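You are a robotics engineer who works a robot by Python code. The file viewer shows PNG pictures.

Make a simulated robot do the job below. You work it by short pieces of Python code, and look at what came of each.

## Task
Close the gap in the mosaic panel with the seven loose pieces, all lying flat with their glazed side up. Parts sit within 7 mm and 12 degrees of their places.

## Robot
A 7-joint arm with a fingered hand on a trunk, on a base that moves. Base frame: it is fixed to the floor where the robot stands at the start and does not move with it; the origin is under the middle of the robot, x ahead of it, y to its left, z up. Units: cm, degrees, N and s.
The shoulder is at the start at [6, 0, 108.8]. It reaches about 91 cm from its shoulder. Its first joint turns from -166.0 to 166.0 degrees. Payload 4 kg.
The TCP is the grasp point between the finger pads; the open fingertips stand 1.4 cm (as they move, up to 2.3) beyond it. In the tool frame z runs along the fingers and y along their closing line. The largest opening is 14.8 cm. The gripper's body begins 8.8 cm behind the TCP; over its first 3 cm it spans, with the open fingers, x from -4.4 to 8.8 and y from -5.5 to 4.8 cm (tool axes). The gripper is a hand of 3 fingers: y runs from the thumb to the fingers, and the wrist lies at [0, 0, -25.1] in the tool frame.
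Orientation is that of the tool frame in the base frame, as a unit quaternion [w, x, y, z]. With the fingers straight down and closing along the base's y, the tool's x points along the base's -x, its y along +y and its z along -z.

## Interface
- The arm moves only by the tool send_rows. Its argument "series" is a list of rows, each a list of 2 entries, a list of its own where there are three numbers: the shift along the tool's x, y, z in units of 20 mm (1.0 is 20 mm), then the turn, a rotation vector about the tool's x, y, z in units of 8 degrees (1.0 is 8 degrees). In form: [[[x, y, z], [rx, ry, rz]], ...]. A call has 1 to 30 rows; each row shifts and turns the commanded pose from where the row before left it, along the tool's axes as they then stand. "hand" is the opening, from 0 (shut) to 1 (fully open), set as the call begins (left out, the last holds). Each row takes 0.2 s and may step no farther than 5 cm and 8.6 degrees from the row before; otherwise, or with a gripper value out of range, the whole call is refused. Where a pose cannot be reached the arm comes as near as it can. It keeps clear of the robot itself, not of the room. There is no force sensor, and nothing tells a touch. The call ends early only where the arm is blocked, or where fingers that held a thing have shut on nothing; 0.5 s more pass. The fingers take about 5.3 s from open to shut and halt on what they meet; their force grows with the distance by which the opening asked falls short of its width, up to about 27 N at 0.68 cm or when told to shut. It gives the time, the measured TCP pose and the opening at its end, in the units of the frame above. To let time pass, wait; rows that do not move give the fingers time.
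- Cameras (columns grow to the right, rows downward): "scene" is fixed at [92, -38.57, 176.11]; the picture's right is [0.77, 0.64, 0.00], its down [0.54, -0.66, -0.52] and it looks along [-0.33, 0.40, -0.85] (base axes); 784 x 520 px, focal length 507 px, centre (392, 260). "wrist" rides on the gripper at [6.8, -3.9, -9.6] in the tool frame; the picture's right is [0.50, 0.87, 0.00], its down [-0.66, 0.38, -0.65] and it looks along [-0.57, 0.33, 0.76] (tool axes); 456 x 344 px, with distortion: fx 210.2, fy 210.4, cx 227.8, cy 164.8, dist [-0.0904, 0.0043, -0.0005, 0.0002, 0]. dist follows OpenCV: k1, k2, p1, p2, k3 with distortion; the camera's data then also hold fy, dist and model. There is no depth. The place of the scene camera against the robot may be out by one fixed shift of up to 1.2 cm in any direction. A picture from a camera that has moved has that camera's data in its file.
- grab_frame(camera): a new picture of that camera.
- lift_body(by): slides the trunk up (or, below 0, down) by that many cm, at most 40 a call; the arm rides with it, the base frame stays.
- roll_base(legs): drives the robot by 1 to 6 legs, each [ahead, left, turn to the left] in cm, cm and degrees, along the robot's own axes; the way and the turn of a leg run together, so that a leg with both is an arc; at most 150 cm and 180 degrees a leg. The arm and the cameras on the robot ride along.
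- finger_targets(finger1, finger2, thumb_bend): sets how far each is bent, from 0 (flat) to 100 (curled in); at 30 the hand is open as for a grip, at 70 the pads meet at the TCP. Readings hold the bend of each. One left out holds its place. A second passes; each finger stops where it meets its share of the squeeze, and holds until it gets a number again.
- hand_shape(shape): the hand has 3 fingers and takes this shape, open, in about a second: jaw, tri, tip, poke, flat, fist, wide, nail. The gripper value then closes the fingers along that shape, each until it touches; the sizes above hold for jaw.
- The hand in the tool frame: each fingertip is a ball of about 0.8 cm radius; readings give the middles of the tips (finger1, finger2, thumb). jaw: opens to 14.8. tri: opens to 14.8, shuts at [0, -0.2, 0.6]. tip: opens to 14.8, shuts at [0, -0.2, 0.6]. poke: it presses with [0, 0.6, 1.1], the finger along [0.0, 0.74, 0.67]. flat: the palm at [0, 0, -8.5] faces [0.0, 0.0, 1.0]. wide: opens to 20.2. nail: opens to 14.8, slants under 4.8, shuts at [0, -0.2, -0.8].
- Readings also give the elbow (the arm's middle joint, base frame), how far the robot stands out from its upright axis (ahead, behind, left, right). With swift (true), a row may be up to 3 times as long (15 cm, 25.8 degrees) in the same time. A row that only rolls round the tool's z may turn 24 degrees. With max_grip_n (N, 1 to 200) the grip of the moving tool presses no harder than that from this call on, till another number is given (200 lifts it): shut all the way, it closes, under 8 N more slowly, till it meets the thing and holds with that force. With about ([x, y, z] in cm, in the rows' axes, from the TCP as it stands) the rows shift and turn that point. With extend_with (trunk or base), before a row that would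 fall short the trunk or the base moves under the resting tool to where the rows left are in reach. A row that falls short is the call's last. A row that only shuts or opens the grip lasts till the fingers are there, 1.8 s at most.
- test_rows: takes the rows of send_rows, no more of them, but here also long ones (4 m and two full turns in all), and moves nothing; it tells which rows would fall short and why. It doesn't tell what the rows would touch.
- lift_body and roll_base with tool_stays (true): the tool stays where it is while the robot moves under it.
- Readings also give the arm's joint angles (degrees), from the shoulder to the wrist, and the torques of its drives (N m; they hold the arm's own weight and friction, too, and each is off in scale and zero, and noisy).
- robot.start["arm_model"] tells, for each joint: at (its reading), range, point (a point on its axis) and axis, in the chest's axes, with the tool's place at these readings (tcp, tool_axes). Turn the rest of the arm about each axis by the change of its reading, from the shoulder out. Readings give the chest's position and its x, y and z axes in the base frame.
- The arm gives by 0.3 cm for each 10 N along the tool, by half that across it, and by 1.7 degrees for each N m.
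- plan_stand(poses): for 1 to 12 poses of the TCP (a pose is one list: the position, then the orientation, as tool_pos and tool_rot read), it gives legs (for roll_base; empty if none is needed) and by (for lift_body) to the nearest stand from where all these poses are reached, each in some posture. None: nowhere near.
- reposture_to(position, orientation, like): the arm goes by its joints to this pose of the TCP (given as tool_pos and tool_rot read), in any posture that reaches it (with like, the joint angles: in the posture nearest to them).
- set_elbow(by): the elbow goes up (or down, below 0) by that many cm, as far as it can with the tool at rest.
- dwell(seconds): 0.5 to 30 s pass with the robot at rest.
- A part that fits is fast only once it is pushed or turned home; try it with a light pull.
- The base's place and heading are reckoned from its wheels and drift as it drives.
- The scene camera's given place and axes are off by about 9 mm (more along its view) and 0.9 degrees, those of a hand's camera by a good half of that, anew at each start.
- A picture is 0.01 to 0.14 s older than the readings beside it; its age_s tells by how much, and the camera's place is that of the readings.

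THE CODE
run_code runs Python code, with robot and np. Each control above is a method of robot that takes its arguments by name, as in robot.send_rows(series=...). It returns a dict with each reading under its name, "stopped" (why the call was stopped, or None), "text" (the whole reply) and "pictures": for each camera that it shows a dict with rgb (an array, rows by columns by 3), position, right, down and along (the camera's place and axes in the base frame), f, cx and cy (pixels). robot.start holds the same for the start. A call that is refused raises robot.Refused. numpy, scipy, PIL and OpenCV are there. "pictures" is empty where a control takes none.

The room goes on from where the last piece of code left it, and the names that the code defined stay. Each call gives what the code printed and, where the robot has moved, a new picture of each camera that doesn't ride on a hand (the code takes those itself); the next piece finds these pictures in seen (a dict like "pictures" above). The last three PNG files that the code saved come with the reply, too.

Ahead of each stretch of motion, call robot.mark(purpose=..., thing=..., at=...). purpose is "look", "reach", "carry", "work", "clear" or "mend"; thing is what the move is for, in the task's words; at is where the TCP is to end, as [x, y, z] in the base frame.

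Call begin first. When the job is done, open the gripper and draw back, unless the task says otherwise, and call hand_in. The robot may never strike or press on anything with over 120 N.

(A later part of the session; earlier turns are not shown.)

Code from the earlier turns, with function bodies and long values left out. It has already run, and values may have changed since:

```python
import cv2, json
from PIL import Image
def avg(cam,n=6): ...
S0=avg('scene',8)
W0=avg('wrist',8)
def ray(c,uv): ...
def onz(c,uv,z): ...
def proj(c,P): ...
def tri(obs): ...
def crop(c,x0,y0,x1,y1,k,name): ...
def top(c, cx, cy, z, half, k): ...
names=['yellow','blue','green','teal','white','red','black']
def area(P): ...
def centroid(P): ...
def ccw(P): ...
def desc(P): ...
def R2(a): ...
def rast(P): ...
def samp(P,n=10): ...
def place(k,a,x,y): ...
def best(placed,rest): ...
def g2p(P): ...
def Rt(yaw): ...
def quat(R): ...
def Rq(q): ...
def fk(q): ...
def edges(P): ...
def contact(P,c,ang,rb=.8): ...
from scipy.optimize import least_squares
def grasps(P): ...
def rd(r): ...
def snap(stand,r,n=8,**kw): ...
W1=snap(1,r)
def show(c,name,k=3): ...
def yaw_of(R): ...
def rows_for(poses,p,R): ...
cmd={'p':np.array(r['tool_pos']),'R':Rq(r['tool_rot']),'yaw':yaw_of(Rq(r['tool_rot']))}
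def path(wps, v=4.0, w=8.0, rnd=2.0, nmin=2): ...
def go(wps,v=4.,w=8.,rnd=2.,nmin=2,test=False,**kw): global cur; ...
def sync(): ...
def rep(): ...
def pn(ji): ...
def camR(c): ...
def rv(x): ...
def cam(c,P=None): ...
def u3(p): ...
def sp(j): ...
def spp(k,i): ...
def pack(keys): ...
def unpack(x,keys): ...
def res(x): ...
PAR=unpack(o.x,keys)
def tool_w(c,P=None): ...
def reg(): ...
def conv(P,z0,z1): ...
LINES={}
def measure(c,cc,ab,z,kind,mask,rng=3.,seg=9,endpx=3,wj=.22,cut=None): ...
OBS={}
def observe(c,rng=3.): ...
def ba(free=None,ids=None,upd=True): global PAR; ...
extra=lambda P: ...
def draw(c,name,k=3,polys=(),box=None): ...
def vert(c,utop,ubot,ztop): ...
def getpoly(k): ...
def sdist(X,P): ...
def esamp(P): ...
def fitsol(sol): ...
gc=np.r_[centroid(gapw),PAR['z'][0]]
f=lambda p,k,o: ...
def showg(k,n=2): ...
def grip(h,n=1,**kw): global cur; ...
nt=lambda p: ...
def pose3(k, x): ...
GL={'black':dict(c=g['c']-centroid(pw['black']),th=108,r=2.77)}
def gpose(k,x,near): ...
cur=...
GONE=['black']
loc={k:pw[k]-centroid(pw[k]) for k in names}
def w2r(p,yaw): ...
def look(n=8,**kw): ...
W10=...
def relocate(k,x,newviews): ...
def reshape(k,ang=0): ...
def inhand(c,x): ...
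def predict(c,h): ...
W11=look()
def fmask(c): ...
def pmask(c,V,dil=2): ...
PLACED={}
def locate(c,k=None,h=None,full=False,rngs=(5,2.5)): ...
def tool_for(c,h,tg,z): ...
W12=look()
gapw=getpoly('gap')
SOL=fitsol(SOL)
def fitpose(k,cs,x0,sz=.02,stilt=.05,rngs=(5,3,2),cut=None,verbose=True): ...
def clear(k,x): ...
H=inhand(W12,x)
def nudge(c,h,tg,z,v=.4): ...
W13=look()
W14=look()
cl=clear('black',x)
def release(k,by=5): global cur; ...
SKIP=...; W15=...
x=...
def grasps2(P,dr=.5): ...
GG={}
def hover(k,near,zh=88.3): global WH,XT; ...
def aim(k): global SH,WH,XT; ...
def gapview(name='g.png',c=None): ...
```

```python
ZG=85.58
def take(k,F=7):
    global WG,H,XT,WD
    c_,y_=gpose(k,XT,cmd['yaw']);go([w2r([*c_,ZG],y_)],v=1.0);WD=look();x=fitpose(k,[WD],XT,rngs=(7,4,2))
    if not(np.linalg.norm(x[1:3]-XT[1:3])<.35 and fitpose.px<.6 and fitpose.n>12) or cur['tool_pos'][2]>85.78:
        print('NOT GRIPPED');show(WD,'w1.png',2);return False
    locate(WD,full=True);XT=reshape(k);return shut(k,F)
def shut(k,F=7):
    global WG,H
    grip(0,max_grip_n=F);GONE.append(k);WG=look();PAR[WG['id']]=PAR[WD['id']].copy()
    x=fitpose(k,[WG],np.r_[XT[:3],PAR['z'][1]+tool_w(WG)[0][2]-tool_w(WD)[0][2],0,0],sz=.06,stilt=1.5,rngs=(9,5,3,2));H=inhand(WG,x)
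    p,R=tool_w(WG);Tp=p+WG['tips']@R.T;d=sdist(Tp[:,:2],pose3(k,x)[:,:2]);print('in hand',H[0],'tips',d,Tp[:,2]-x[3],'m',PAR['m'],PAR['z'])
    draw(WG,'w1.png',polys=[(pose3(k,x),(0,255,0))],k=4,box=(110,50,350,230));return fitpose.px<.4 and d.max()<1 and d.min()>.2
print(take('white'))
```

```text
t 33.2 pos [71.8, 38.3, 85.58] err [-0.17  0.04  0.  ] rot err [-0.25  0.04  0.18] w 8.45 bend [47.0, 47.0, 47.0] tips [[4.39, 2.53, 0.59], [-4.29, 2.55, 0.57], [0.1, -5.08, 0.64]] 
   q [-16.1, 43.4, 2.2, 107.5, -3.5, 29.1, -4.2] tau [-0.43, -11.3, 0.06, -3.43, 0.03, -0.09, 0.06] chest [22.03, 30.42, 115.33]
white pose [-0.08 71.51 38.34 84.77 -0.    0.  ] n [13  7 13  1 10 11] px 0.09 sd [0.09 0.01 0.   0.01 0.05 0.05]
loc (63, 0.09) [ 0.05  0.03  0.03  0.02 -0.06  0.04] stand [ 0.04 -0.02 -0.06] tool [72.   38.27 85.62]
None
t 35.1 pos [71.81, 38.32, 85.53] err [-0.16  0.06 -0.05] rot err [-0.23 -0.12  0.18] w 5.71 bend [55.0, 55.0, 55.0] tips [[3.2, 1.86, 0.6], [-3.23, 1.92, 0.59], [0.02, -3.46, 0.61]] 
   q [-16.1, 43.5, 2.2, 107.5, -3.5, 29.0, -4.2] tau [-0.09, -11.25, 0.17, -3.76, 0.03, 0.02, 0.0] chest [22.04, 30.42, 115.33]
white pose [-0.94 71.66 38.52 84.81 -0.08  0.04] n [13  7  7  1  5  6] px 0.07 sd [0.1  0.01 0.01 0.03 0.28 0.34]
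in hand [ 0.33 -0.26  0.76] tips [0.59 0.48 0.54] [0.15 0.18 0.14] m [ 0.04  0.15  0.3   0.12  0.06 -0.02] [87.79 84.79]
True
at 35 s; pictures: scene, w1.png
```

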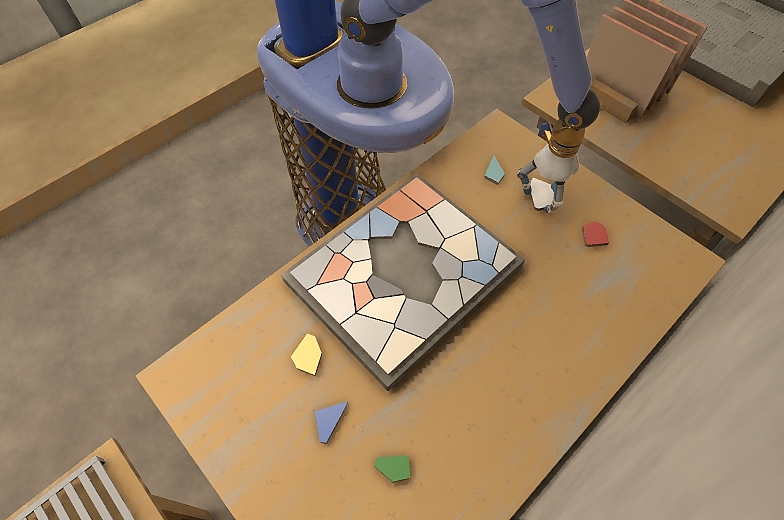

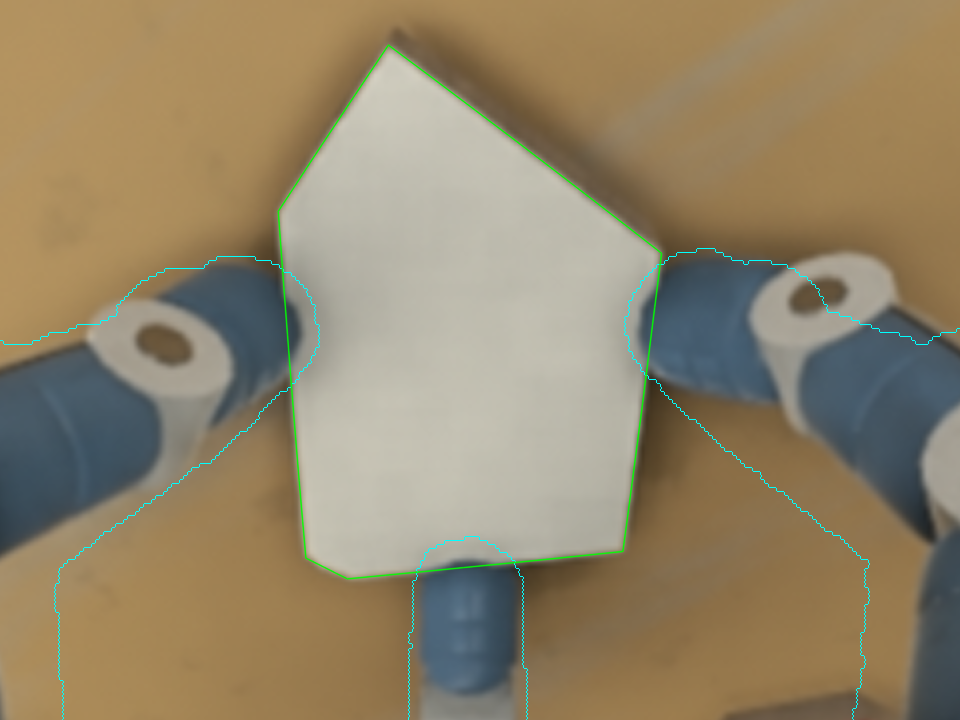

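```python
def fitsol(sol,jt=.27,jw=.24):
    fr=[k for k in names if k not in PLACED];E={k:esamp(loc[k]) for k in fr}
    def res(x):
        pl={k:place(k,*PLACED[k][:3]) for k in PLACED};pl.update({k:place(k,*x[3*i:3*i+3]) for i,k in enumerate(fr)});o=[]
        for i,k in enumerate(fr):
            X=E[k]@R2(x[3*i]).T+x[3*i+1:3*i+3];o.append(np.min([-sdist(X,gapw)-jw]+[sdist(X,pl[j])-(jw if j in PLACED else jt+.04) for j in names if j!=k],0))
        return np.concatenate(o)
    o=least_squares(res,np.concatenate([sol[k] for k in fr]),loss='soft_l1',f_scale=.1)
    print('fit',o.fun.mean().round(3),o.fun.std().round(3),o.fun.min().round(2),o.fun.max().round(2));return {**sol,**{k:o.x[3*i:3*i+3] for i,k in enumerate(fr)}}
NOM={k:v.copy() for k,v in SOL.items()}
def check(k,full=False):
    global WC,H,XC
    WC=look();locate(WC,k,H,full=full);XC=fitpose(k,[WC],predict(WC,H),sz=.04,stilt=1.5);H=inhand(WC,XC);cl=clear(k,XC);print('hand',H[0],'clear',cl);return cl
def pic(k,name='w1.png'): draw(WC,name,polys=[(pose3(k,XC),(0,255,0)),(pose3(k,[*SOL[k],PAR['z'][0],0,0]),(255,0,0))],k=4,box=(100,30,360,240))
def carry(k,near):
    global SOL,gapw
    gapw=getpoly('gap');SOL=fitsol(SOL);pt,da=tool_for(WG,H,SOL[k],90.5);T=w2r(pt,0);y=cmd['yaw']+da;T[3]=near+(y-near+180)%360-180;da=T[3]-cmd['yaw']
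    robot.mark(purpose='carry',thing=k+' piece',at=[float(T[0]),float(T[1]),89.5])
    go([(*cmd['p'][:2],92.5,cmd['yaw']),(T[0],T[1],92.5,T[3]),T],v=3.,rnd=3)
    check(k,True);gapw=getpoly('gap');SOL=fitsol(SOL);print('target',SOL[k],clear(k,[*SOL[k],0,0,0]));pic(k)
carry('white',-107)
```

```text
fit 0.006 0.023 -0.19 0.05
t 38.9 pos [66.38, 1.1, 90.35] err [-0.15  0.07 -0.15] rot err [ 0.16 -0.02  0.15] w 5.72 bend [55.0, 55.0, 55.0] tips [[3.22, 1.77, 0.51], [-3.11, 1.78, 0.55], [-0.01, -3.56, 0.63]] 
   q [26.1, 41.1, -5.2, 100.3, 5.6, 38.9, -24.7] tau [-0.49, -11.77, -0.75, -4.21, -0.06, -0.06, 0.05] chest [22.04, 30.4, 115.33]
loc (107, 0.08) [ 0.1   0.07  0.01  0.02 -0.1   0.1 ] stand [ 0.05 -0.03 -0.04] tool [66.58  1.14 90.26]
white pose [-35.71  66.36   1.6   89.55  -0.19  -0.89] n [13  7  6  1  5  5] px 0.1 sd [0.11 0.   0.01 0.02 0.31 0.34]
hand [ 0.38 -0.34  0.72] clear [0.06 0.06 0.52 0.47 0.24 0.1 ]
fit 0.005 0.027 -0.24 0.05
target [324.33  66.36   1.39] [0.22 0.24 0.33 0.27 0.21 0.21]
at 39 s; pictures: scene, w1.png
```

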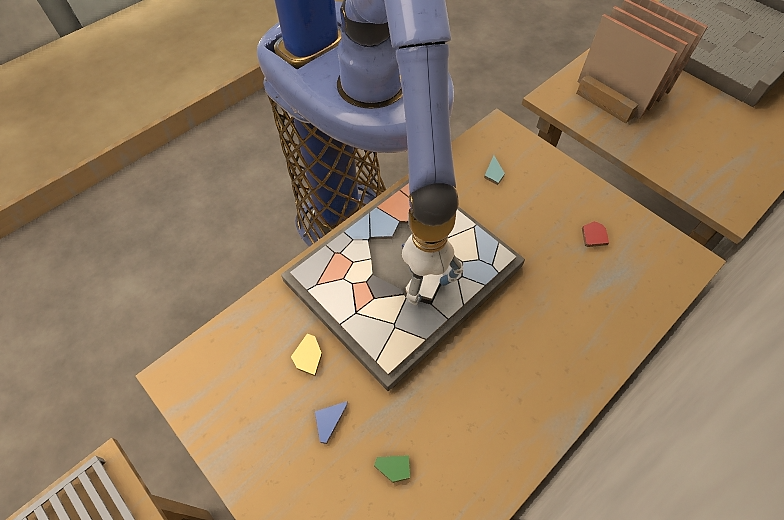

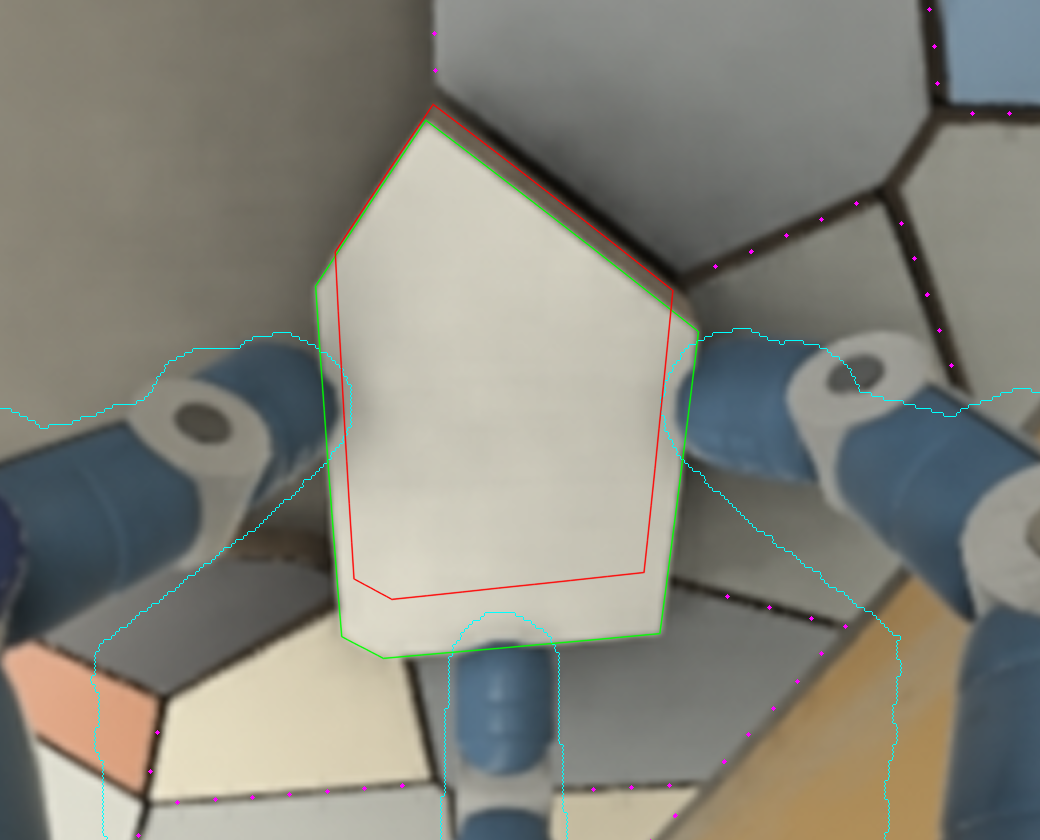

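```python
def nudge(k,z,keep=.6,v=.4):
    pt,da=tool_for(WC,H,SOL[k],z);des=w2r(pt,0)[:3];act=w2r(tool_w(WC)[0],0)[:3];T=des-keep*(act-cmd['p']);print('nudge',des-act,round(da,2),'track err',act-cmd['p'])
    wp=[(*T,cmd['yaw']+.8*da)]
    if T[2]-cmd['p'][2]<-.4: wp=[(*T[:2],(T[2]+cmd['p'][2])/2,cmd['yaw']+.8*da)]+wp
    go(wp,v=v,rnd=.2)
def settle(k):
    global WR,XP
    V=place(k,*SOL[k])
    for key,l in LINES.items():
        if key[0]=='gap' and sdist(l['ab'].mean(0)[None],V)[0]<.6: SKIP.add(key)
    WR=look();locate(WR);XP=fitpose(k,[WR],[*XC[:3],PAR['z'][0],0,0],sz=.3,stilt=5,cut=.27,rngs=(6,3,2))
    x=fitpose(k,[WR],[*XP[:3],PAR['z'][0],0,0],cut=.27);PLACED[k]=x;print('clear',clear(k,x),'off',(x[0]-NOM[k][0]+180)%360-180,x[1:3]-NOM[k][1:3])
    draw(WR,'w2.png',polys=[(pose3(k,x),(0,255,0))],k=4,box=(100,30,360,240))
def lower(k,z=89.55,tol=.12):
    nudge(k,z);cl=check(k);pic(k)
    off=np.linalg.norm(XC[1:3]-SOL[k][1:3])
    if cl.min()>tol and off<.16 and tool_w(WC)[0][2]<89.65: release(k);settle(k)
    else: print('HOLD',off)
lower('white')
```

```text
nudge [ 0.   -0.21 -0.71] 0.05 track err [ 0.    0.14 -0.24]
t 40.0 pos [66.5, 0.98, 89.65] err [-0.03  0.1  -0.04] rot err [-0.02 -0.16  0.36] w 5.71 bend [55.0, 55.0, 55.0] tips [[3.19, 1.82, 0.58], [-3.11, 1.78, 0.55], [-0.01, -3.56, 0.63]] 
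   q [26.3, 41.9, -5.1, 100.0, 5.6, 38.3, -25.0] tau [0.1, -11.3, -0.49, -4.69, -0.01, 0.15, -0.01] chest [22.04, 30.41, 115.33]
loc (98, 0.11) [ 0.03  0.02  0.05  0.05 -0.04 -0.03] stand [ 0.05 -0.03 -0.04] tool [66.59  0.96 89.68]
white pose [-35.44  66.36   1.44  88.97  -0.33  -0.88] n [13  7  6  1  5  6] px 0.07 sd [0.11 0.   0.01 0.02 0.29 0.33]
hand [ 0.39 -0.36  0.71] clear [0.2  0.2  0.38 0.31 0.21 0.21]
HOLD 0.05489222728602028
at 40 s; pictures: scene, w1.png
```

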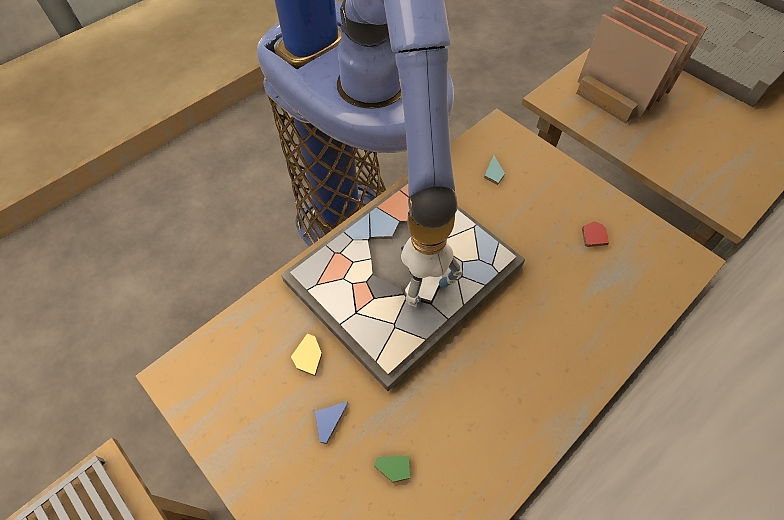

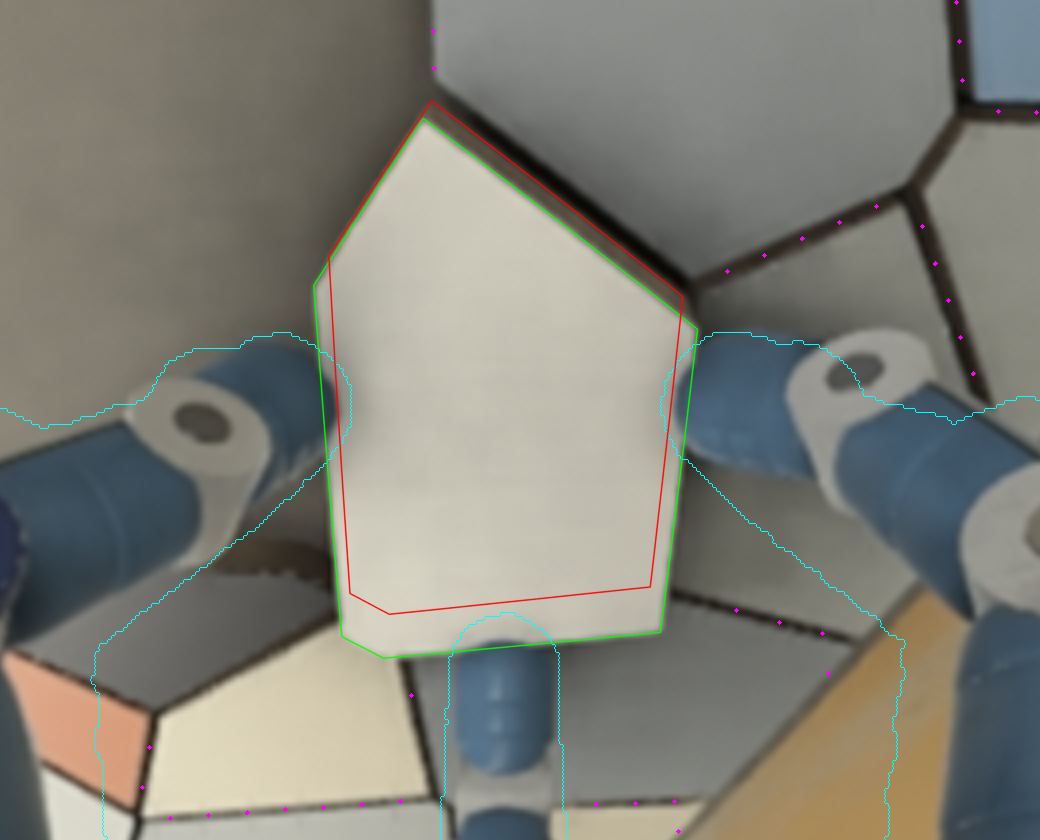

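```python
go([(*(cmd['p']+[0,-.03,-.24]),cmd['yaw'])],v=.4,nmin=1);cl=check('white')
if cl.min()>.12: release('white');settle('white')
```

```text
t 40.6 pos [66.63, 0.88, 89.56] err [0.1  0.03 0.11] rot err [-0.02 -0.16  0.36] w 5.71 bend [55.0, 55.0, 55.0] tips [[3.19, 1.82, 0.58], [-3.11, 1.78, 0.55], [-0.01, -3.56, 0.63]] 
   q [26.3, 42.1, -5.1, 100.0, 5.7, 38.1, -25.0] tau [-0.07, -11.52, -0.4, -4.61, 0.05, -0.06, 0.02] chest [22.04, 30.4, 115.33]
loc (97, 0.1) [-0.07  0.14 -0.    0.06 -0.11 -0.04] stand [ 0.05 -0.03 -0.04] tool [66.61  0.93 89.5 ]
white pose [-35.44  66.38   1.41  88.79  -0.32  -0.8 ] n [13  7  6  1  5  6] px 0.08 sd [0.11 0.   0.01 0.02 0.29 0.34]
hand [ 0.39 -0.36  0.71] clear [0.21 0.22 0.35 0.27 0.21 0.21]
t 41.6 pos [66.63, 0.88, 89.55] err [0.1  0.03 0.1 ] rot err [-0.02 -0.16  0.36] w 6.28 bend [50.0, 50.0, 50.0] tips [[3.9, 2.13, 0.55], [-3.83, 2.21, 0.58], [-0.04, -4.51, 0.61]] 
   q [26.3, 42.2, -5.1, 99.9, 5.7, 38.1, -25.0] tau [-0.2, -11.35, -0.54, -4.2, 0.03, -0.01, 0.04] chest [22.03, 30.41, 115.33]
loc (96, 0.11) [-0.05  0.13 -0.01  0.06 -0.13 -0.03] stand [ 0.05 -0.03 -0.04] tool [66.62  0.93 89.48]
white pose [-36.16  66.34   1.43  87.83  -0.06   0.07] n [12  6 13  1 10 11] px 0.07 sd [0.11 0.   0.01 0.02 0.22 0.35]
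white pose [-36.17  66.34   1.43  87.83  -0.     0.  ] n [12  6 13  1 10 11] px 0.07 sd [0.1  0.   0.01 0.01 0.05 0.05]
clear [0.18 0.18 0.36 0.3  0.24 0.21] off -0.8812255452985482 [-0.01  0.05]
at 42 s; pictures: scene, w2.png
```

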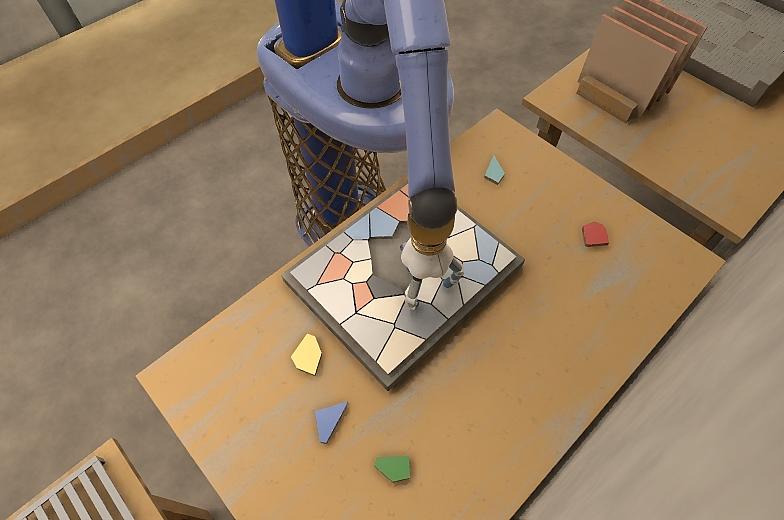

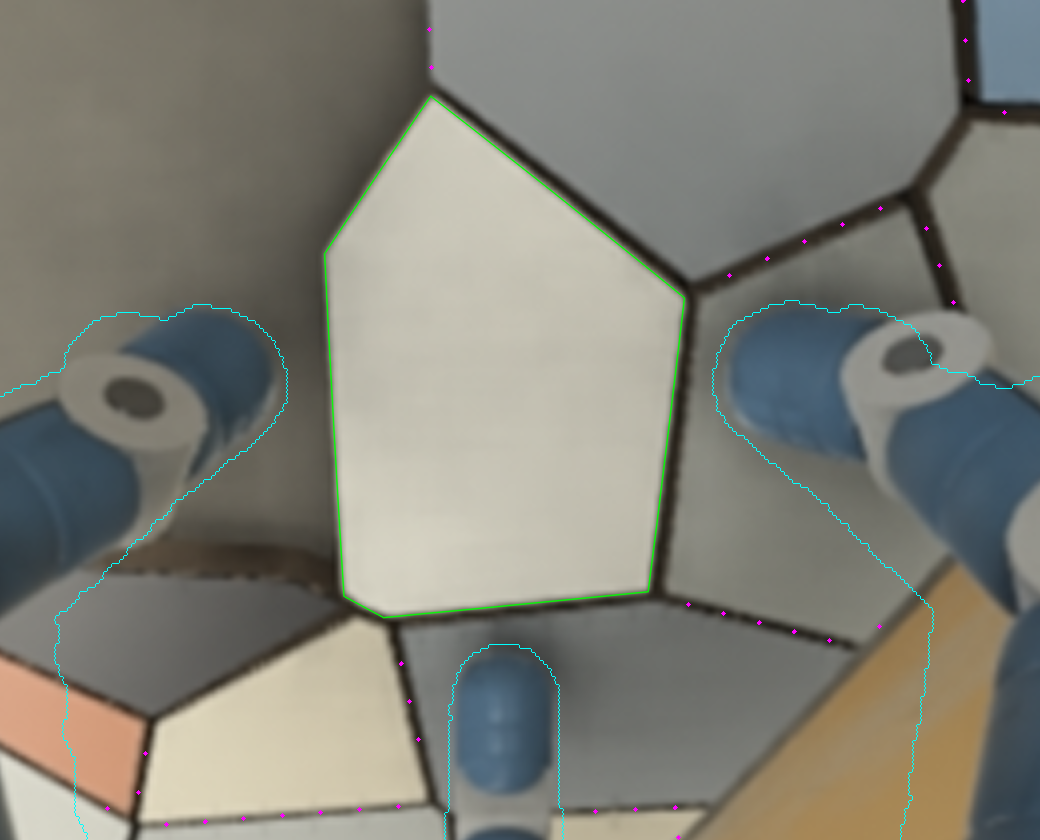

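```python
hover('red',-70)
Image.fromarray(top(cam(WH),XT[1],XT[2],PAR['z'][1],4,100)).save('a.png');print(((XT[1:3]+4-pose3('red',XT)[:,:2])*100)[:,::-1])
```

```text
t 44.9 pos [86.01, 36.73, 88.24] err [-0.16  0.04 -0.06] rot err [0.   0.   0.06] w 7.6 bend [49.0, 50.0, 49.0] tips [[3.98, 2.28, 0.59], [-3.91, 2.28, 0.62], [-0.03, -4.6, 0.64]] 
   q [-12.2, 58.1, 2.4, 69.3, -2.6, 52.7, -12.7] tau [-0.01, -14.02, 0.5, -5.29, 0.1, 0.01, -0.02] chest [22.0, 30.43, 115.3]
red pose [ 0.15 86.29 36.55 84.82 -0.01 -0.01] n [1 3 7 8 9 6] px 0.16 sd [0.27 0.01 0.01 0.02 0.05 0.05]
loc (23, 0.13) [-0.04 -0.03  0.02 -0.06  0.02 -0.01] stand [ 0.04 -0.03 -0.05] tool [86.11 36.68 88.28]
[ 0.   86.23 36.49 84.83  0.    0.  ] <0:148> 1.2 <1:151> 1.7 <2:125> 3.1 <3:118> 4.9 <4:82> 5.0 <5:97> 3.8
[[127.49 299.04]
 [ 87.67 415.12]
 [116.45 578.5 ]
 [397.02 707.32]
 [785.5  407.61]
 [427.77  58.81]]
at 45 s; pictures: scene, w1.png, a.png
```

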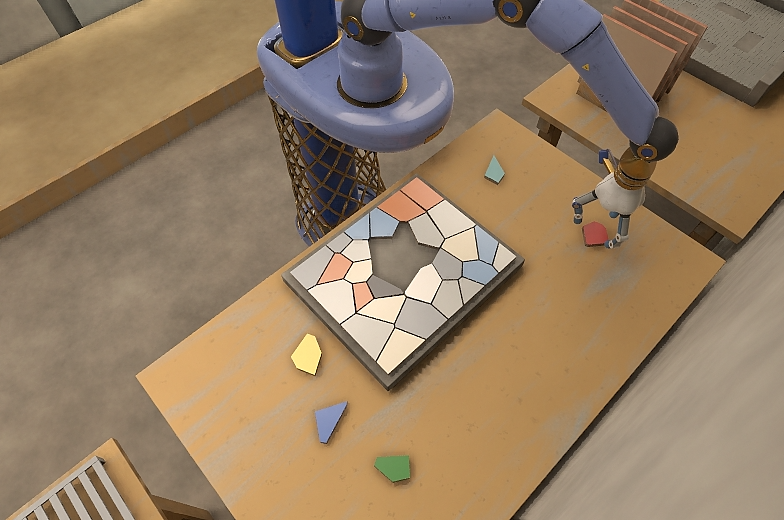

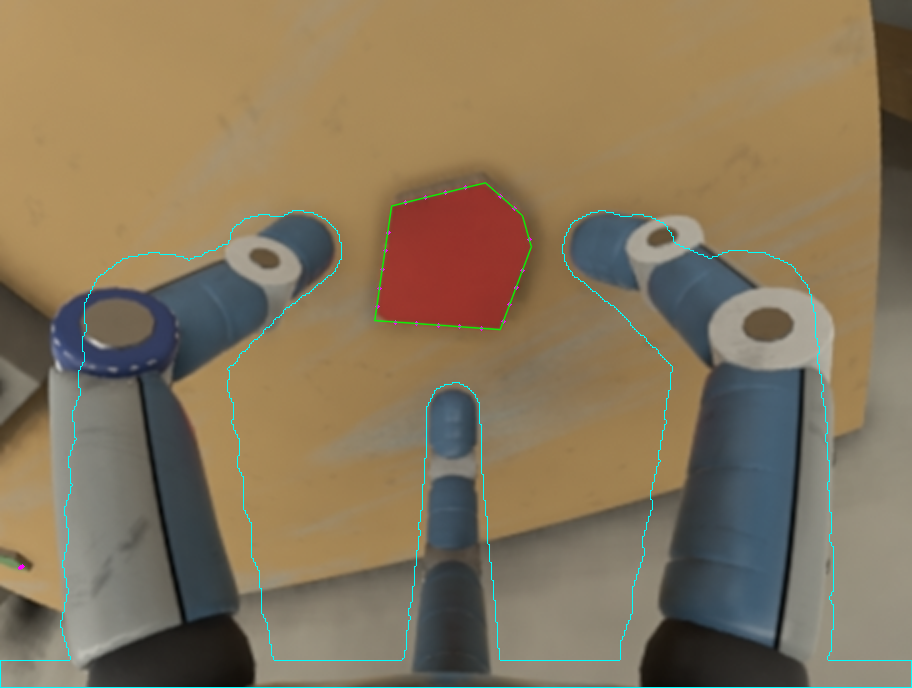

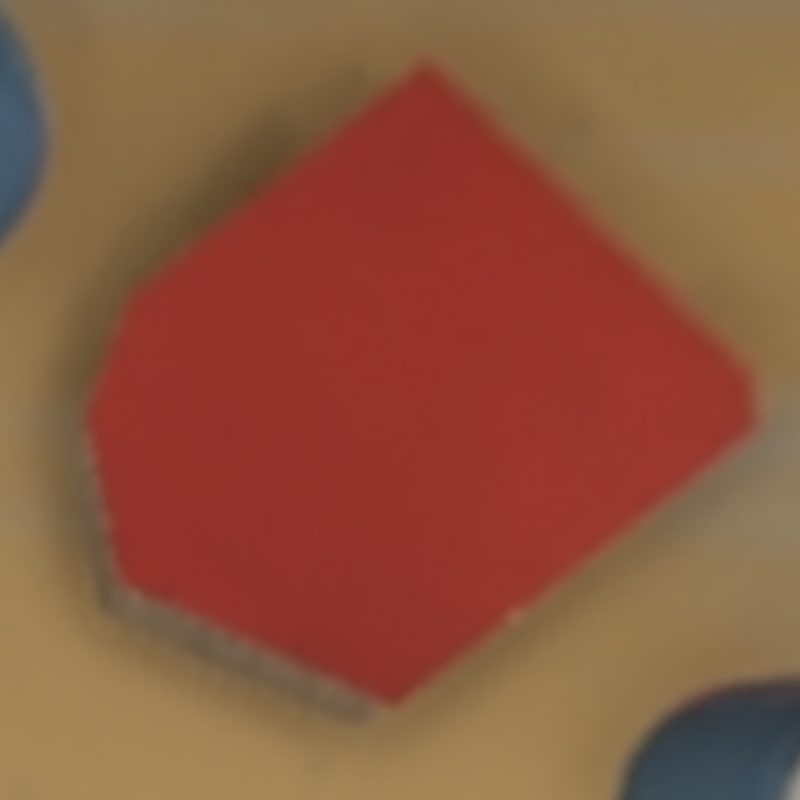

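```python
CUT={'red':(4,.31,.5)}
def reshape(k,ang=0):
    P=getpoly(k);c0=centroid(P)
    if k in CUT:
        i,a,b=CUT[k];t,n,L=edges(P);P=np.vstack([P[:i],P[i]-a*t[i-1],P[i]+b*t[i],P[i+1:]])
    loc[k]=(P-c0)@R2(-ang).T;return np.r_[ang,c0,PAR['z'][1],0,0]
def regrasp(k,dr=1.0):
    g=grasps2(loc[k],dr)[0];print(k,{a:(np.round(b,2).tolist()) for a,b in g.items()},'was',GL[k])
    if abs((g['th']-GL[k]['th']+60)%120-60)<8: GL[k]=dict(c=g['c'],th=g['th'],r=g['r'].max())
XT=reshape('red');regrasp('red',.4)
if take('red'): carry('red',-156)
```

```text
red {'cost': 2.63, 'th': 84, 'c': [0.3, 0.16], 'r': [3.39, 3.5, 3.22], 'e': [0, 3, 5], 'dev': [-13, 14, -8], 'mg': 0.6, 'w': [0.27, 0.39, 0.34], 'fn': [0.41, 0.37, 0.23], 'tq': -0.11} was {'c': array([0.  , 0.15]), 'th': 81, 'r': np.float64(3.4703833326754294)}
t 46.3 pos [86.31, 36.89, 85.57] err [-0.15  0.19 -0.01] rot err [-0.03  0.16  0.29] w 7.6 bend [49.0, 50.0, 49.0] tips [[3.98, 2.28, 0.59], [-3.91, 2.28, 0.62], [-0.03, -4.6, 0.64]] 
   q [-11.9, 61.6, 3.1, 67.4, -3.5, 51.3, -15.4] tau [-0.1, -13.77, 0.51, -5.35, -0.06, 0.13, 0.0] chest [22.01, 30.43, 115.3]
red pose [ 0.41 86.32 36.58 84.82 -0.01 -0.01] n [1 3 8 9 1 9 7] px 0.21 sd [0.24 0.01 0.01 0.01 0.05 0.05]
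loc (22, 0.13) [-0.08 -0.06  0.01  0.01  0.01 -0.02] stand [ 0.03 -0.03 -0.04] tool [86.39 36.73 85.59]
None
t 48.0 pos [86.24, 36.8, 85.54] err [-0.22  0.1  -0.04] rot err [-0.03  0.16  0.29] w 5.18 bend [56.0, 57.0, 56.0] tips [[2.92, 1.7, 0.62], [-2.83, 1.64, 0.55], [-0.04, -3.24, 0.48]] 
   q [-11.9, 61.6, 3.1, 67.4, -3.5, 51.2, -15.5] tau [-0.15, -14.14, 0.29, -5.2, 0.02, 0.02, 0.0] chest [22.01, 30.43, 115.3]
red pose [ 0.25 86.2  36.43 84.8  -0.31 -0.63] n [0 2 8 2 1 4 5] px 0.1 sd [0.38 0.03 0.02 0.04 0.39 0.56]
in hand [-0.17 -0.16  0.71] tips [0.6  0.5  0.55] [0.08 0.15 0.23] m [0.09 0.1  0.24 0.1  0.12 0.  ] [87.84 84.82]
fit 0.015 0.016 -0.03 0.07
t 52.5 pos [54.39, 2.68, 90.61] err [-0.18 -0.05  0.11] rot err [0.06 0.25 0.25] w 5.13 bend [56.0, 57.0, 56.0] tips [[2.92, 1.7, 0.62], [-2.83, 1.64, 0.55], [-0.02, -3.28, 0.57]] 
   q [24.6, 30.7, -16.6, 123.2, 17.8, 28.4, 1.3] tau [-0.59, -9.21, -1.15, -3.17, 0.0, -0.06, 0.06] chest [21.97, 30.4, 115.3]
loc (96, 0.12) [ 0.12  0.01 -0.02 -0.03 -0.02 -0.02] stand [ 0.03 -0.05 -0.04] tool [54.56  2.63 90.54]
red pose [-86.92  54.36   2.73  89.87  -0.23   0.04] n [0 2 8 3 1 4 5] px 0.14 sd [0.38 0.02 0.02 0.03 0.53 0.38]
hand [-0.13 -0.18  0.67] clear [ 3.97  3.32  0.27 -0.09 -0.09 -0.02  0.2 ]
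fit 0.021 0.018 -0.02 0.09
target [273.41  54.35   2.76] [ 4.02  3.32  0.27 -0.1  -0.1  -0.03  0.25]
at 52 s; pictures: scene, w1.png
```

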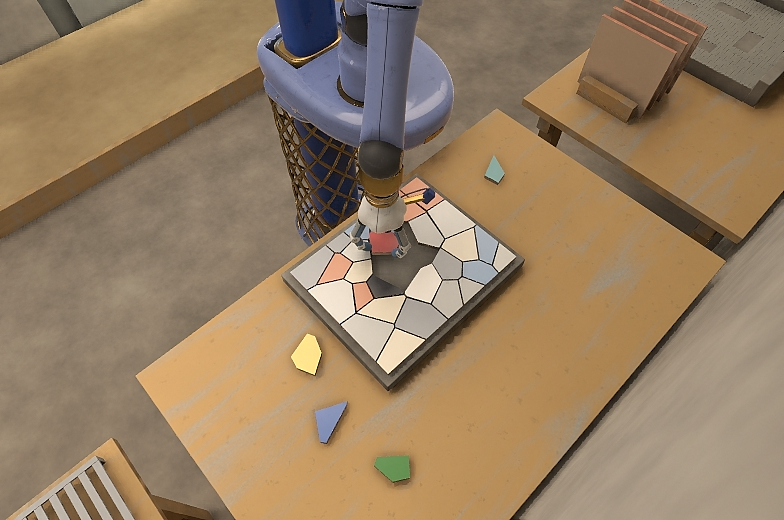

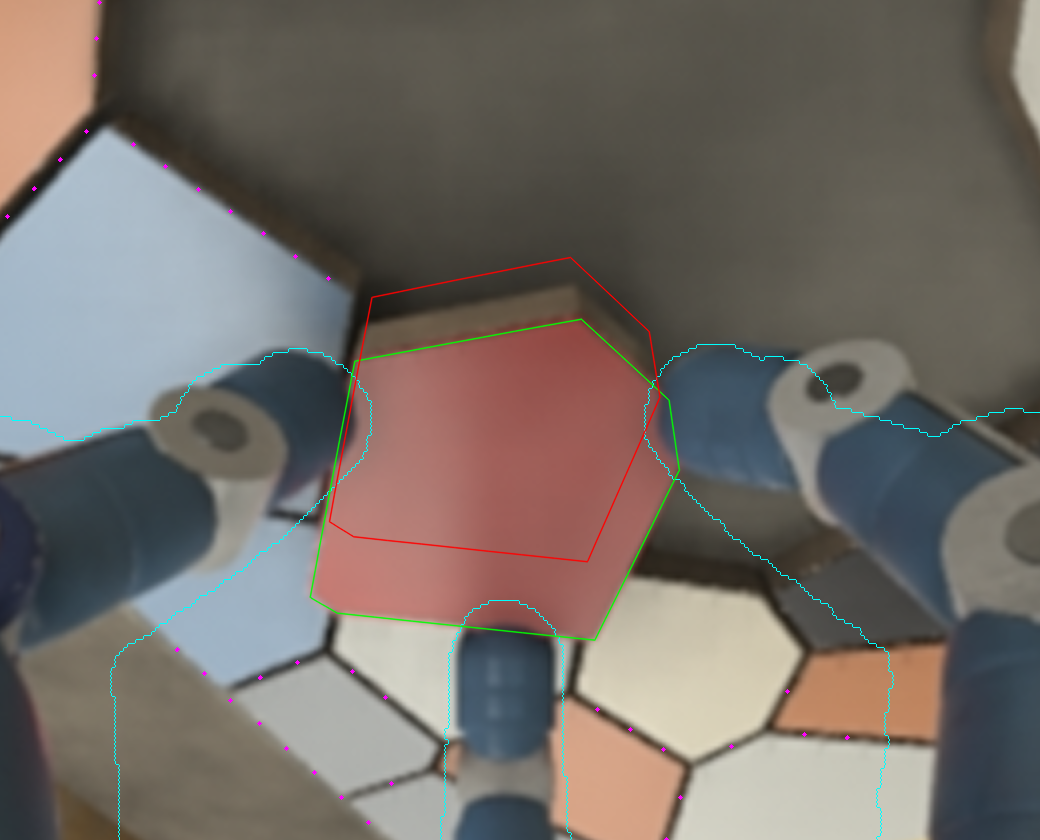

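```python
def topo(c,cx,cy,half,k,polys):
    im=top(cam(c),cx,cy,PAR['z'][0],half,k).copy()
    for P,col in polys: cv2.polylines(im,[np.round((np.stack([cy+half-P[:,1],cx+half-P[:,0]],1)*k-.5)*8).astype(np.int32)],True,col,1,cv2.LINE_AA,shift=3)
    return im
pl=[(gapw,(255,0,255)),(place('red',*SOL['red']),(255,0,0))]
Image.fromarray(np.vstack([np.hstack([topo(c,52.5,3,3.5,70,pl) for c in r_]) for r_ in ((S0,W1,W0),(W12,WR,WC))])).save('a.png')
print(LINES['gap',6]['ab'],desc(gapw),[(i,len(o['gap',6])) for i,(c,o) in OBS.items() if ('gap',6) in o])
```

```text
[[50.93  2.06]
 [50.81  2.93]] <0:234> 4.0 <1:80> 4.8 <2:232> 5.7 <3:112> 1.8 <4:110> 4.3 <5:247> 4.2 <6:122> 1.4 <7:139> 4.4 <8:184> 3.4 <9:222> 2.3 <10:119> 4.2 <11:106> 5.9 <12:243> 0.7 <13:143> 5.2 <14:97> 6.0 <15:128> 4.4 []
at 52 s; pictures: a.png
```

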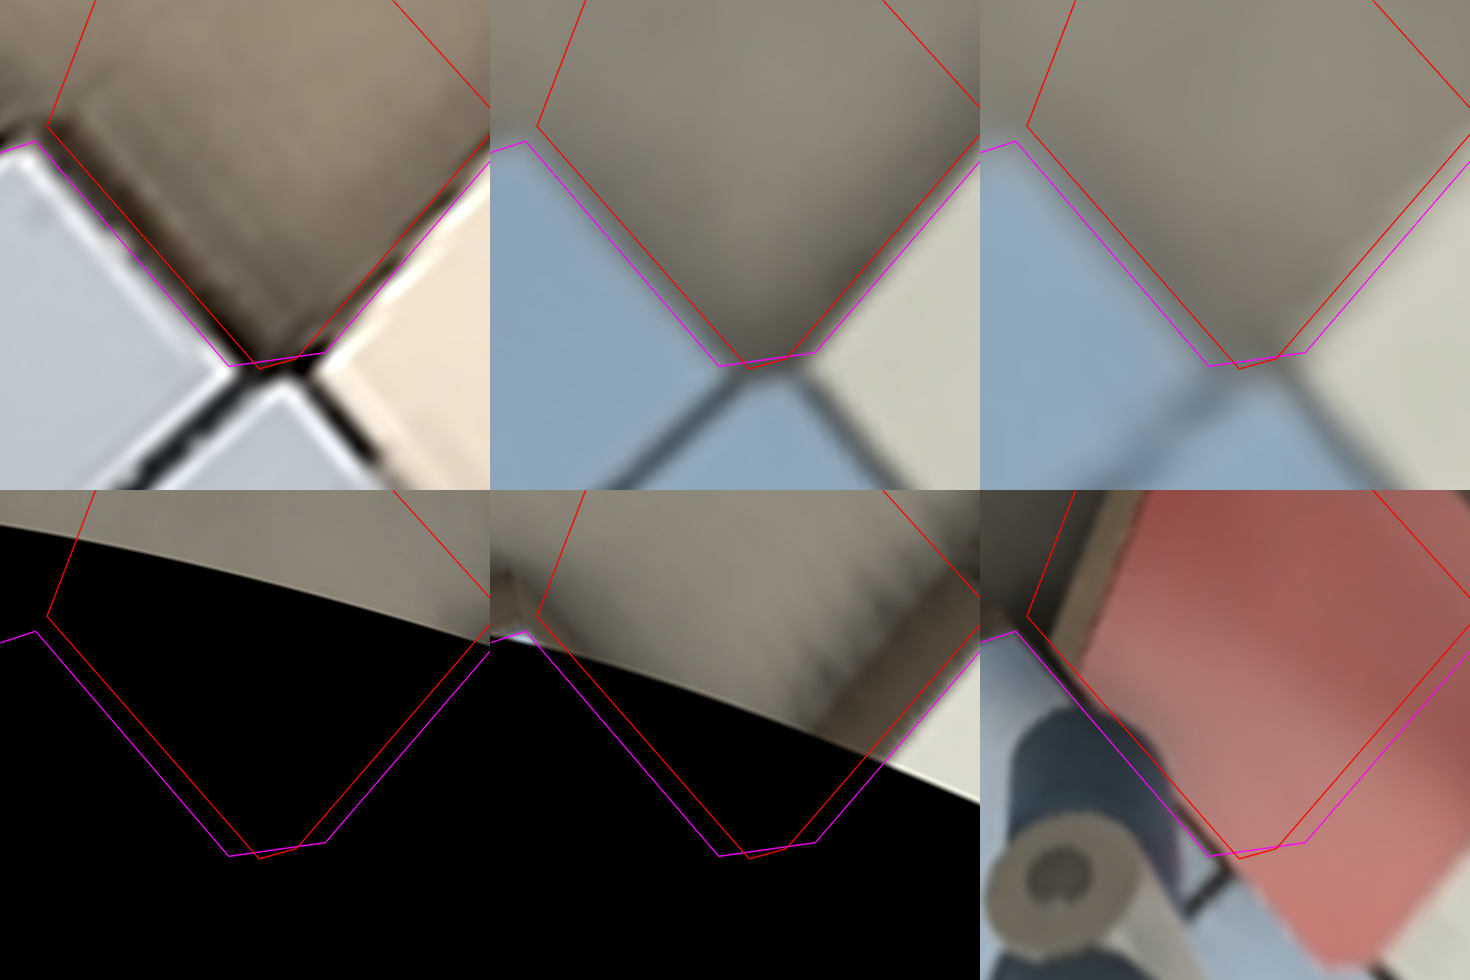

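```python
LINES['gap',6]['ab']=LINES['gap',6]['ab']+[-.27,0];gapw=getpoly('gap')
SETV={'black':[WR],'white':[WR]};Sb=SH
def refresh(extra_views=()):
    for k in PLACED: PLACED[k]=fitpose(k,SETV[k]+list(extra_views),[*PLACED[k][:3],PAR['z'][0],0,0],cut=.27,rngs=(3,2))
SETV['black']=[WR,SH];print(PLACED);refresh();print(clear('black',PLACED['black']))
SOL=fitsol(SOL);SOL['red']=SOL['red']+[0,.03,0];print(SOL['red'],clear('red',[*SOL['red'],0,0,0]))
def nudge(k,z,keep=.6,v=.4):
    pt,da=tool_for(WC,H,SOL[k],z);des=w2r(pt,0)[:3];act=w2r(tool_w(WC)[0],0)[:3];T=des-np.array([keep,keep,.1])*(act-cmd['p']);print('nudge',des-act,round(da,2),'track err',act-cmd['p'])
    wp=[(*T,cmd['yaw']+.8*da)]
    if T[2]-cmd['p'][2]<-.4: wp=[(*T[:2],(T[2]+cmd['p'][2])/2,cmd['yaw']+.8*da)]+wp
    go(wp,v=v,rnd=.2)
def lower(k,z=89.48,tol=.12):
    nudge(k,z);cl=check(k)
    off=np.linalg.norm(XC[1:3]-SOL[k][1:3])
    if cl.min()>tol and off<.16 and tool_w(WC)[0][2]<89.68: release(k);settle(k);SETV[k]=[WR]
    else: print('HOLD',off);pic(k)
lower('red')
```

```text
{'black': array([351.79,  60.42,  -4.54,  87.75,   0.  ,   0.  ]), 'white': array([-36.17,  66.34,   1.43,  87.83,  -0.  ,   0.  ])}
black pose [352.88  60.46  -4.45  87.88  -0.    -0.  ] n [ 8  1  4 12  1] px 0.34 sd [0.47 0.02 0.03 0.02 0.05 0.05]
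white pose [-36.17  66.28   1.4   87.87  -0.     0.  ] n [12  6 13  1 10 11] px 0.09 sd [0.1  0.   0.01 0.01 0.05 0.05]
[0.39 0.39 0.23 0.14 0.14]
fit 0.008 0.023 -0.14 0.07
[273.32  54.35   2.78] [4.04 3.32 0.26 0.17 0.17 0.24 0.27]
nudge [-0.01  0.06 -1.06] 0.25 track err [-0.04 -0.05  0.04]
t 53.7 pos [54.51, 2.62, 89.51] err [-0.03 -0.14  0.03] rot err [-0.05  0.22 -0.06] w 5.13 bend [56.0, 57.0, 56.0] tips [[2.92, 1.7, 0.62], [-2.83, 1.64, 0.55], [-0.02, -3.28, 0.57]] 
   q [25.4, 32.3, -15.7, 123.2, 18.6, 26.7, 0.6] tau [0.17, -8.95, -0.86, -3.45, 0.07, -0.11, -0.03] chest [22.0, 30.42, 115.3]
loc (98, 0.15) [ 0.04  0.08 -0.03  0.02 -0.08  0.03] stand [ 0.03 -0.05 -0.04] tool [54.56  2.61 89.46]
red pose [-87.3   54.35   2.72  88.8   -0.29  -0.27] n [0 2 8 2 1 4 5] px 0.1 sd [0.38 0.02 0.02 0.03 0.51 0.37]
hand [-0.13 -0.19  0.65] clear [3.97 3.37 0.32 0.17 0.17 0.2  0.2 ]
t 54.6 pos [54.52, 2.63, 89.54] err [-0.02 -0.13  0.06] rot err [-0.05  0.22  0.05] w 5.91 bend [52.0, 52.0, 51.0] tips [[3.7, 2.08, 0.55], [-3.59, 1.99, 0.58], [0.02, -4.35, 0.51]] 
   q [25.4, 32.3, -15.7, 123.2, 18.6, 26.8, 0.6] tau [-0.18, -8.93, -0.98, -3.18, 0.08, 0.02, 0.02] chest [22.0, 30.42, 115.3]
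loc (99, 0.14) [ 0.04  0.08 -0.07  0.02 -0.09  0.  ] stand [ 0.03 -0.05 -0.04] tool [54.56  2.62 89.45]
red pose [-86.39  54.42   2.75  87.95   1.42   0.08] n [1 3 8 8 0 9 6] px 0.08 sd [0.27 0.01 0.02 0.03 0.35 0.36]
red pose [-86.38  54.38   2.71  87.87   0.02  -0.01] n [1 3 8 8 0 9 6] px 0.29 sd [0.3  0.01 0.01 0.01 0.05 0.05]
clear [4.02 3.35 0.31 0.19 0.19 0.24 0.24] off 0.09854597221834638 [-0.08 -0.12]
at 55 s; pictures: scene, w2.png
```

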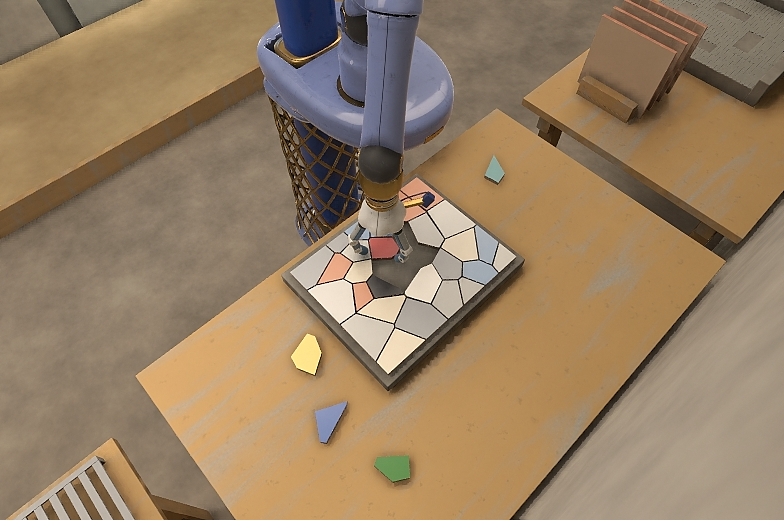

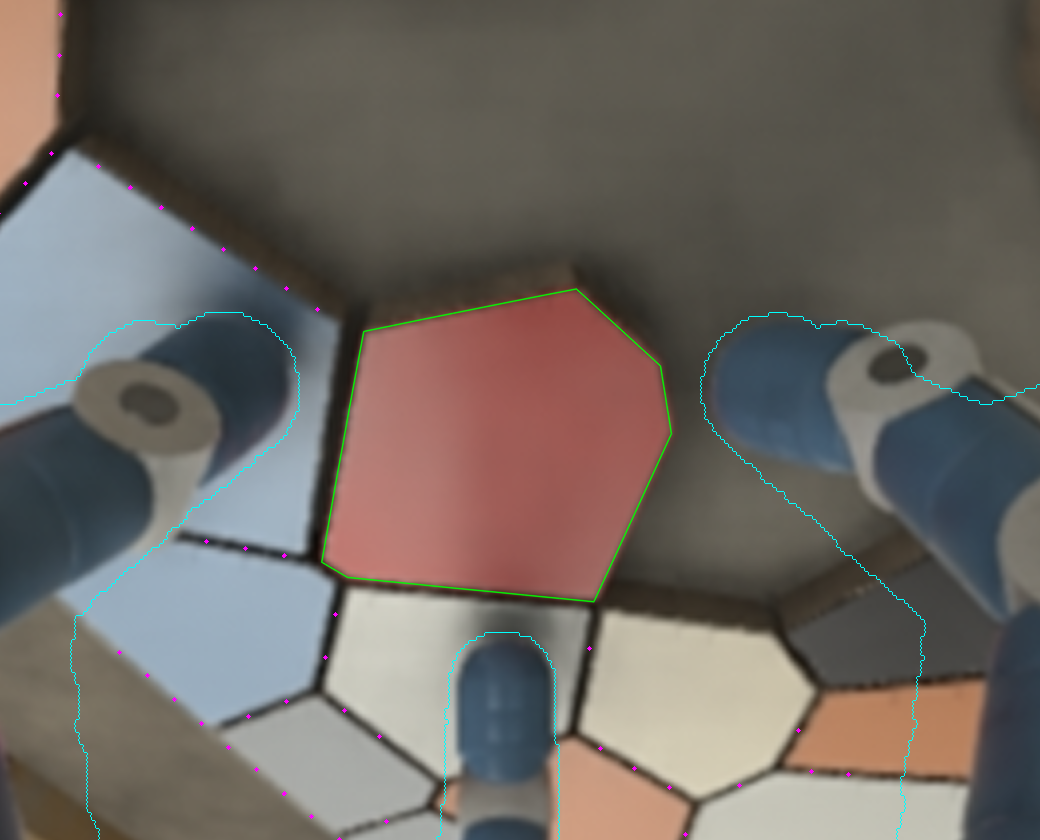

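```python
def hover(k,near,zh=88.3,via=None):
    global WH,XT
    XT=reshape(k);c_,y_=gpose(k,XT,near);T=w2r([*c_,zh],y_)
    robot.mark(purpose='reach',thing=k+' piece',at=[float(T[0]),float(T[1]),85.6])
    go([(*cmd['p'][:2],92.5,cmd['yaw'])]+([(*via,92.7,(cmd['yaw']+T[3])/2)] if via else [])+[(T[0],T[1],92,T[3]),T],v=4,rnd=2.5,hand=float((2*(GL[k]['r']+1.15)-1.6)/14.8))
    aim(k)
WRred=WR
hover('teal',-96,via=(60.5,20))
Image.fromarray(top(cam(WH),XT[1],XT[2],PAR['z'][1],5,70)).save('a.png');print(((XT[1:3]+5-pose3('teal',XT)[:,:2])*70)[:,::-1])
pl=[(gapw,(255,0,255)),(place('black',*PLACED['black'][:3]),(255,0,0))]
def gam(c): d=dict(c);d['rgb']=np.clip(255*(c['rgb']/150.)**.8,0,255).astype(np.uint8);return d
Image.fromarray(np.vstack([np.hstack([topo(gam(c),61,-4.5,4.5,60,pl) for c in r_]) for r_ in ((W15,SETV['white'][0]),(WRred,SH))])).save('b.png')
```

```text
t 57.5 pos [59.14, 37.25, 88.21] err [-0.23  0.1  -0.09] rot err [ 0.07 -0.25  0.21] w 7.25 bend [50.0, 51.0, 50.0] tips [[3.82, 2.21, 0.66], [-3.8, 2.2, 0.5], [0.12, -4.34, 0.58]] 
   q [-21.7, 28.2, -1.6, 135.2, 2.7, 16.4, 16.7] tau [0.22, -8.18, 0.09, -2.33, 0.1, -0.11, -0.03] chest [22.0, 30.45, 115.3]
teal pose [ 0.25 59.32 37.43 84.83  0.01  0.01] n [15  6  5 14] px 0.16 sd [0.14 0.01 0.01 0.02 0.05 0.05]
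loc (57, 0.14) [-0.04 -0.05  0.02  0.05  0.02  0.01] stand [ 0.03 -0.06 -0.04] tool [59.18 37.17 88.26]
[ 0.   59.28 37.36 84.86  0.    0.  ] <0:42> 7.1 <1:102> 3.7 <2:87> 3.3 <3:128> 6.2
[[ 71.73 560.03]
 [545.99 419.22]
 [527.6  160.45]
 [299.41 187.21]]
at 57 s; pictures: scene, w1.png, a.png, b.png
```

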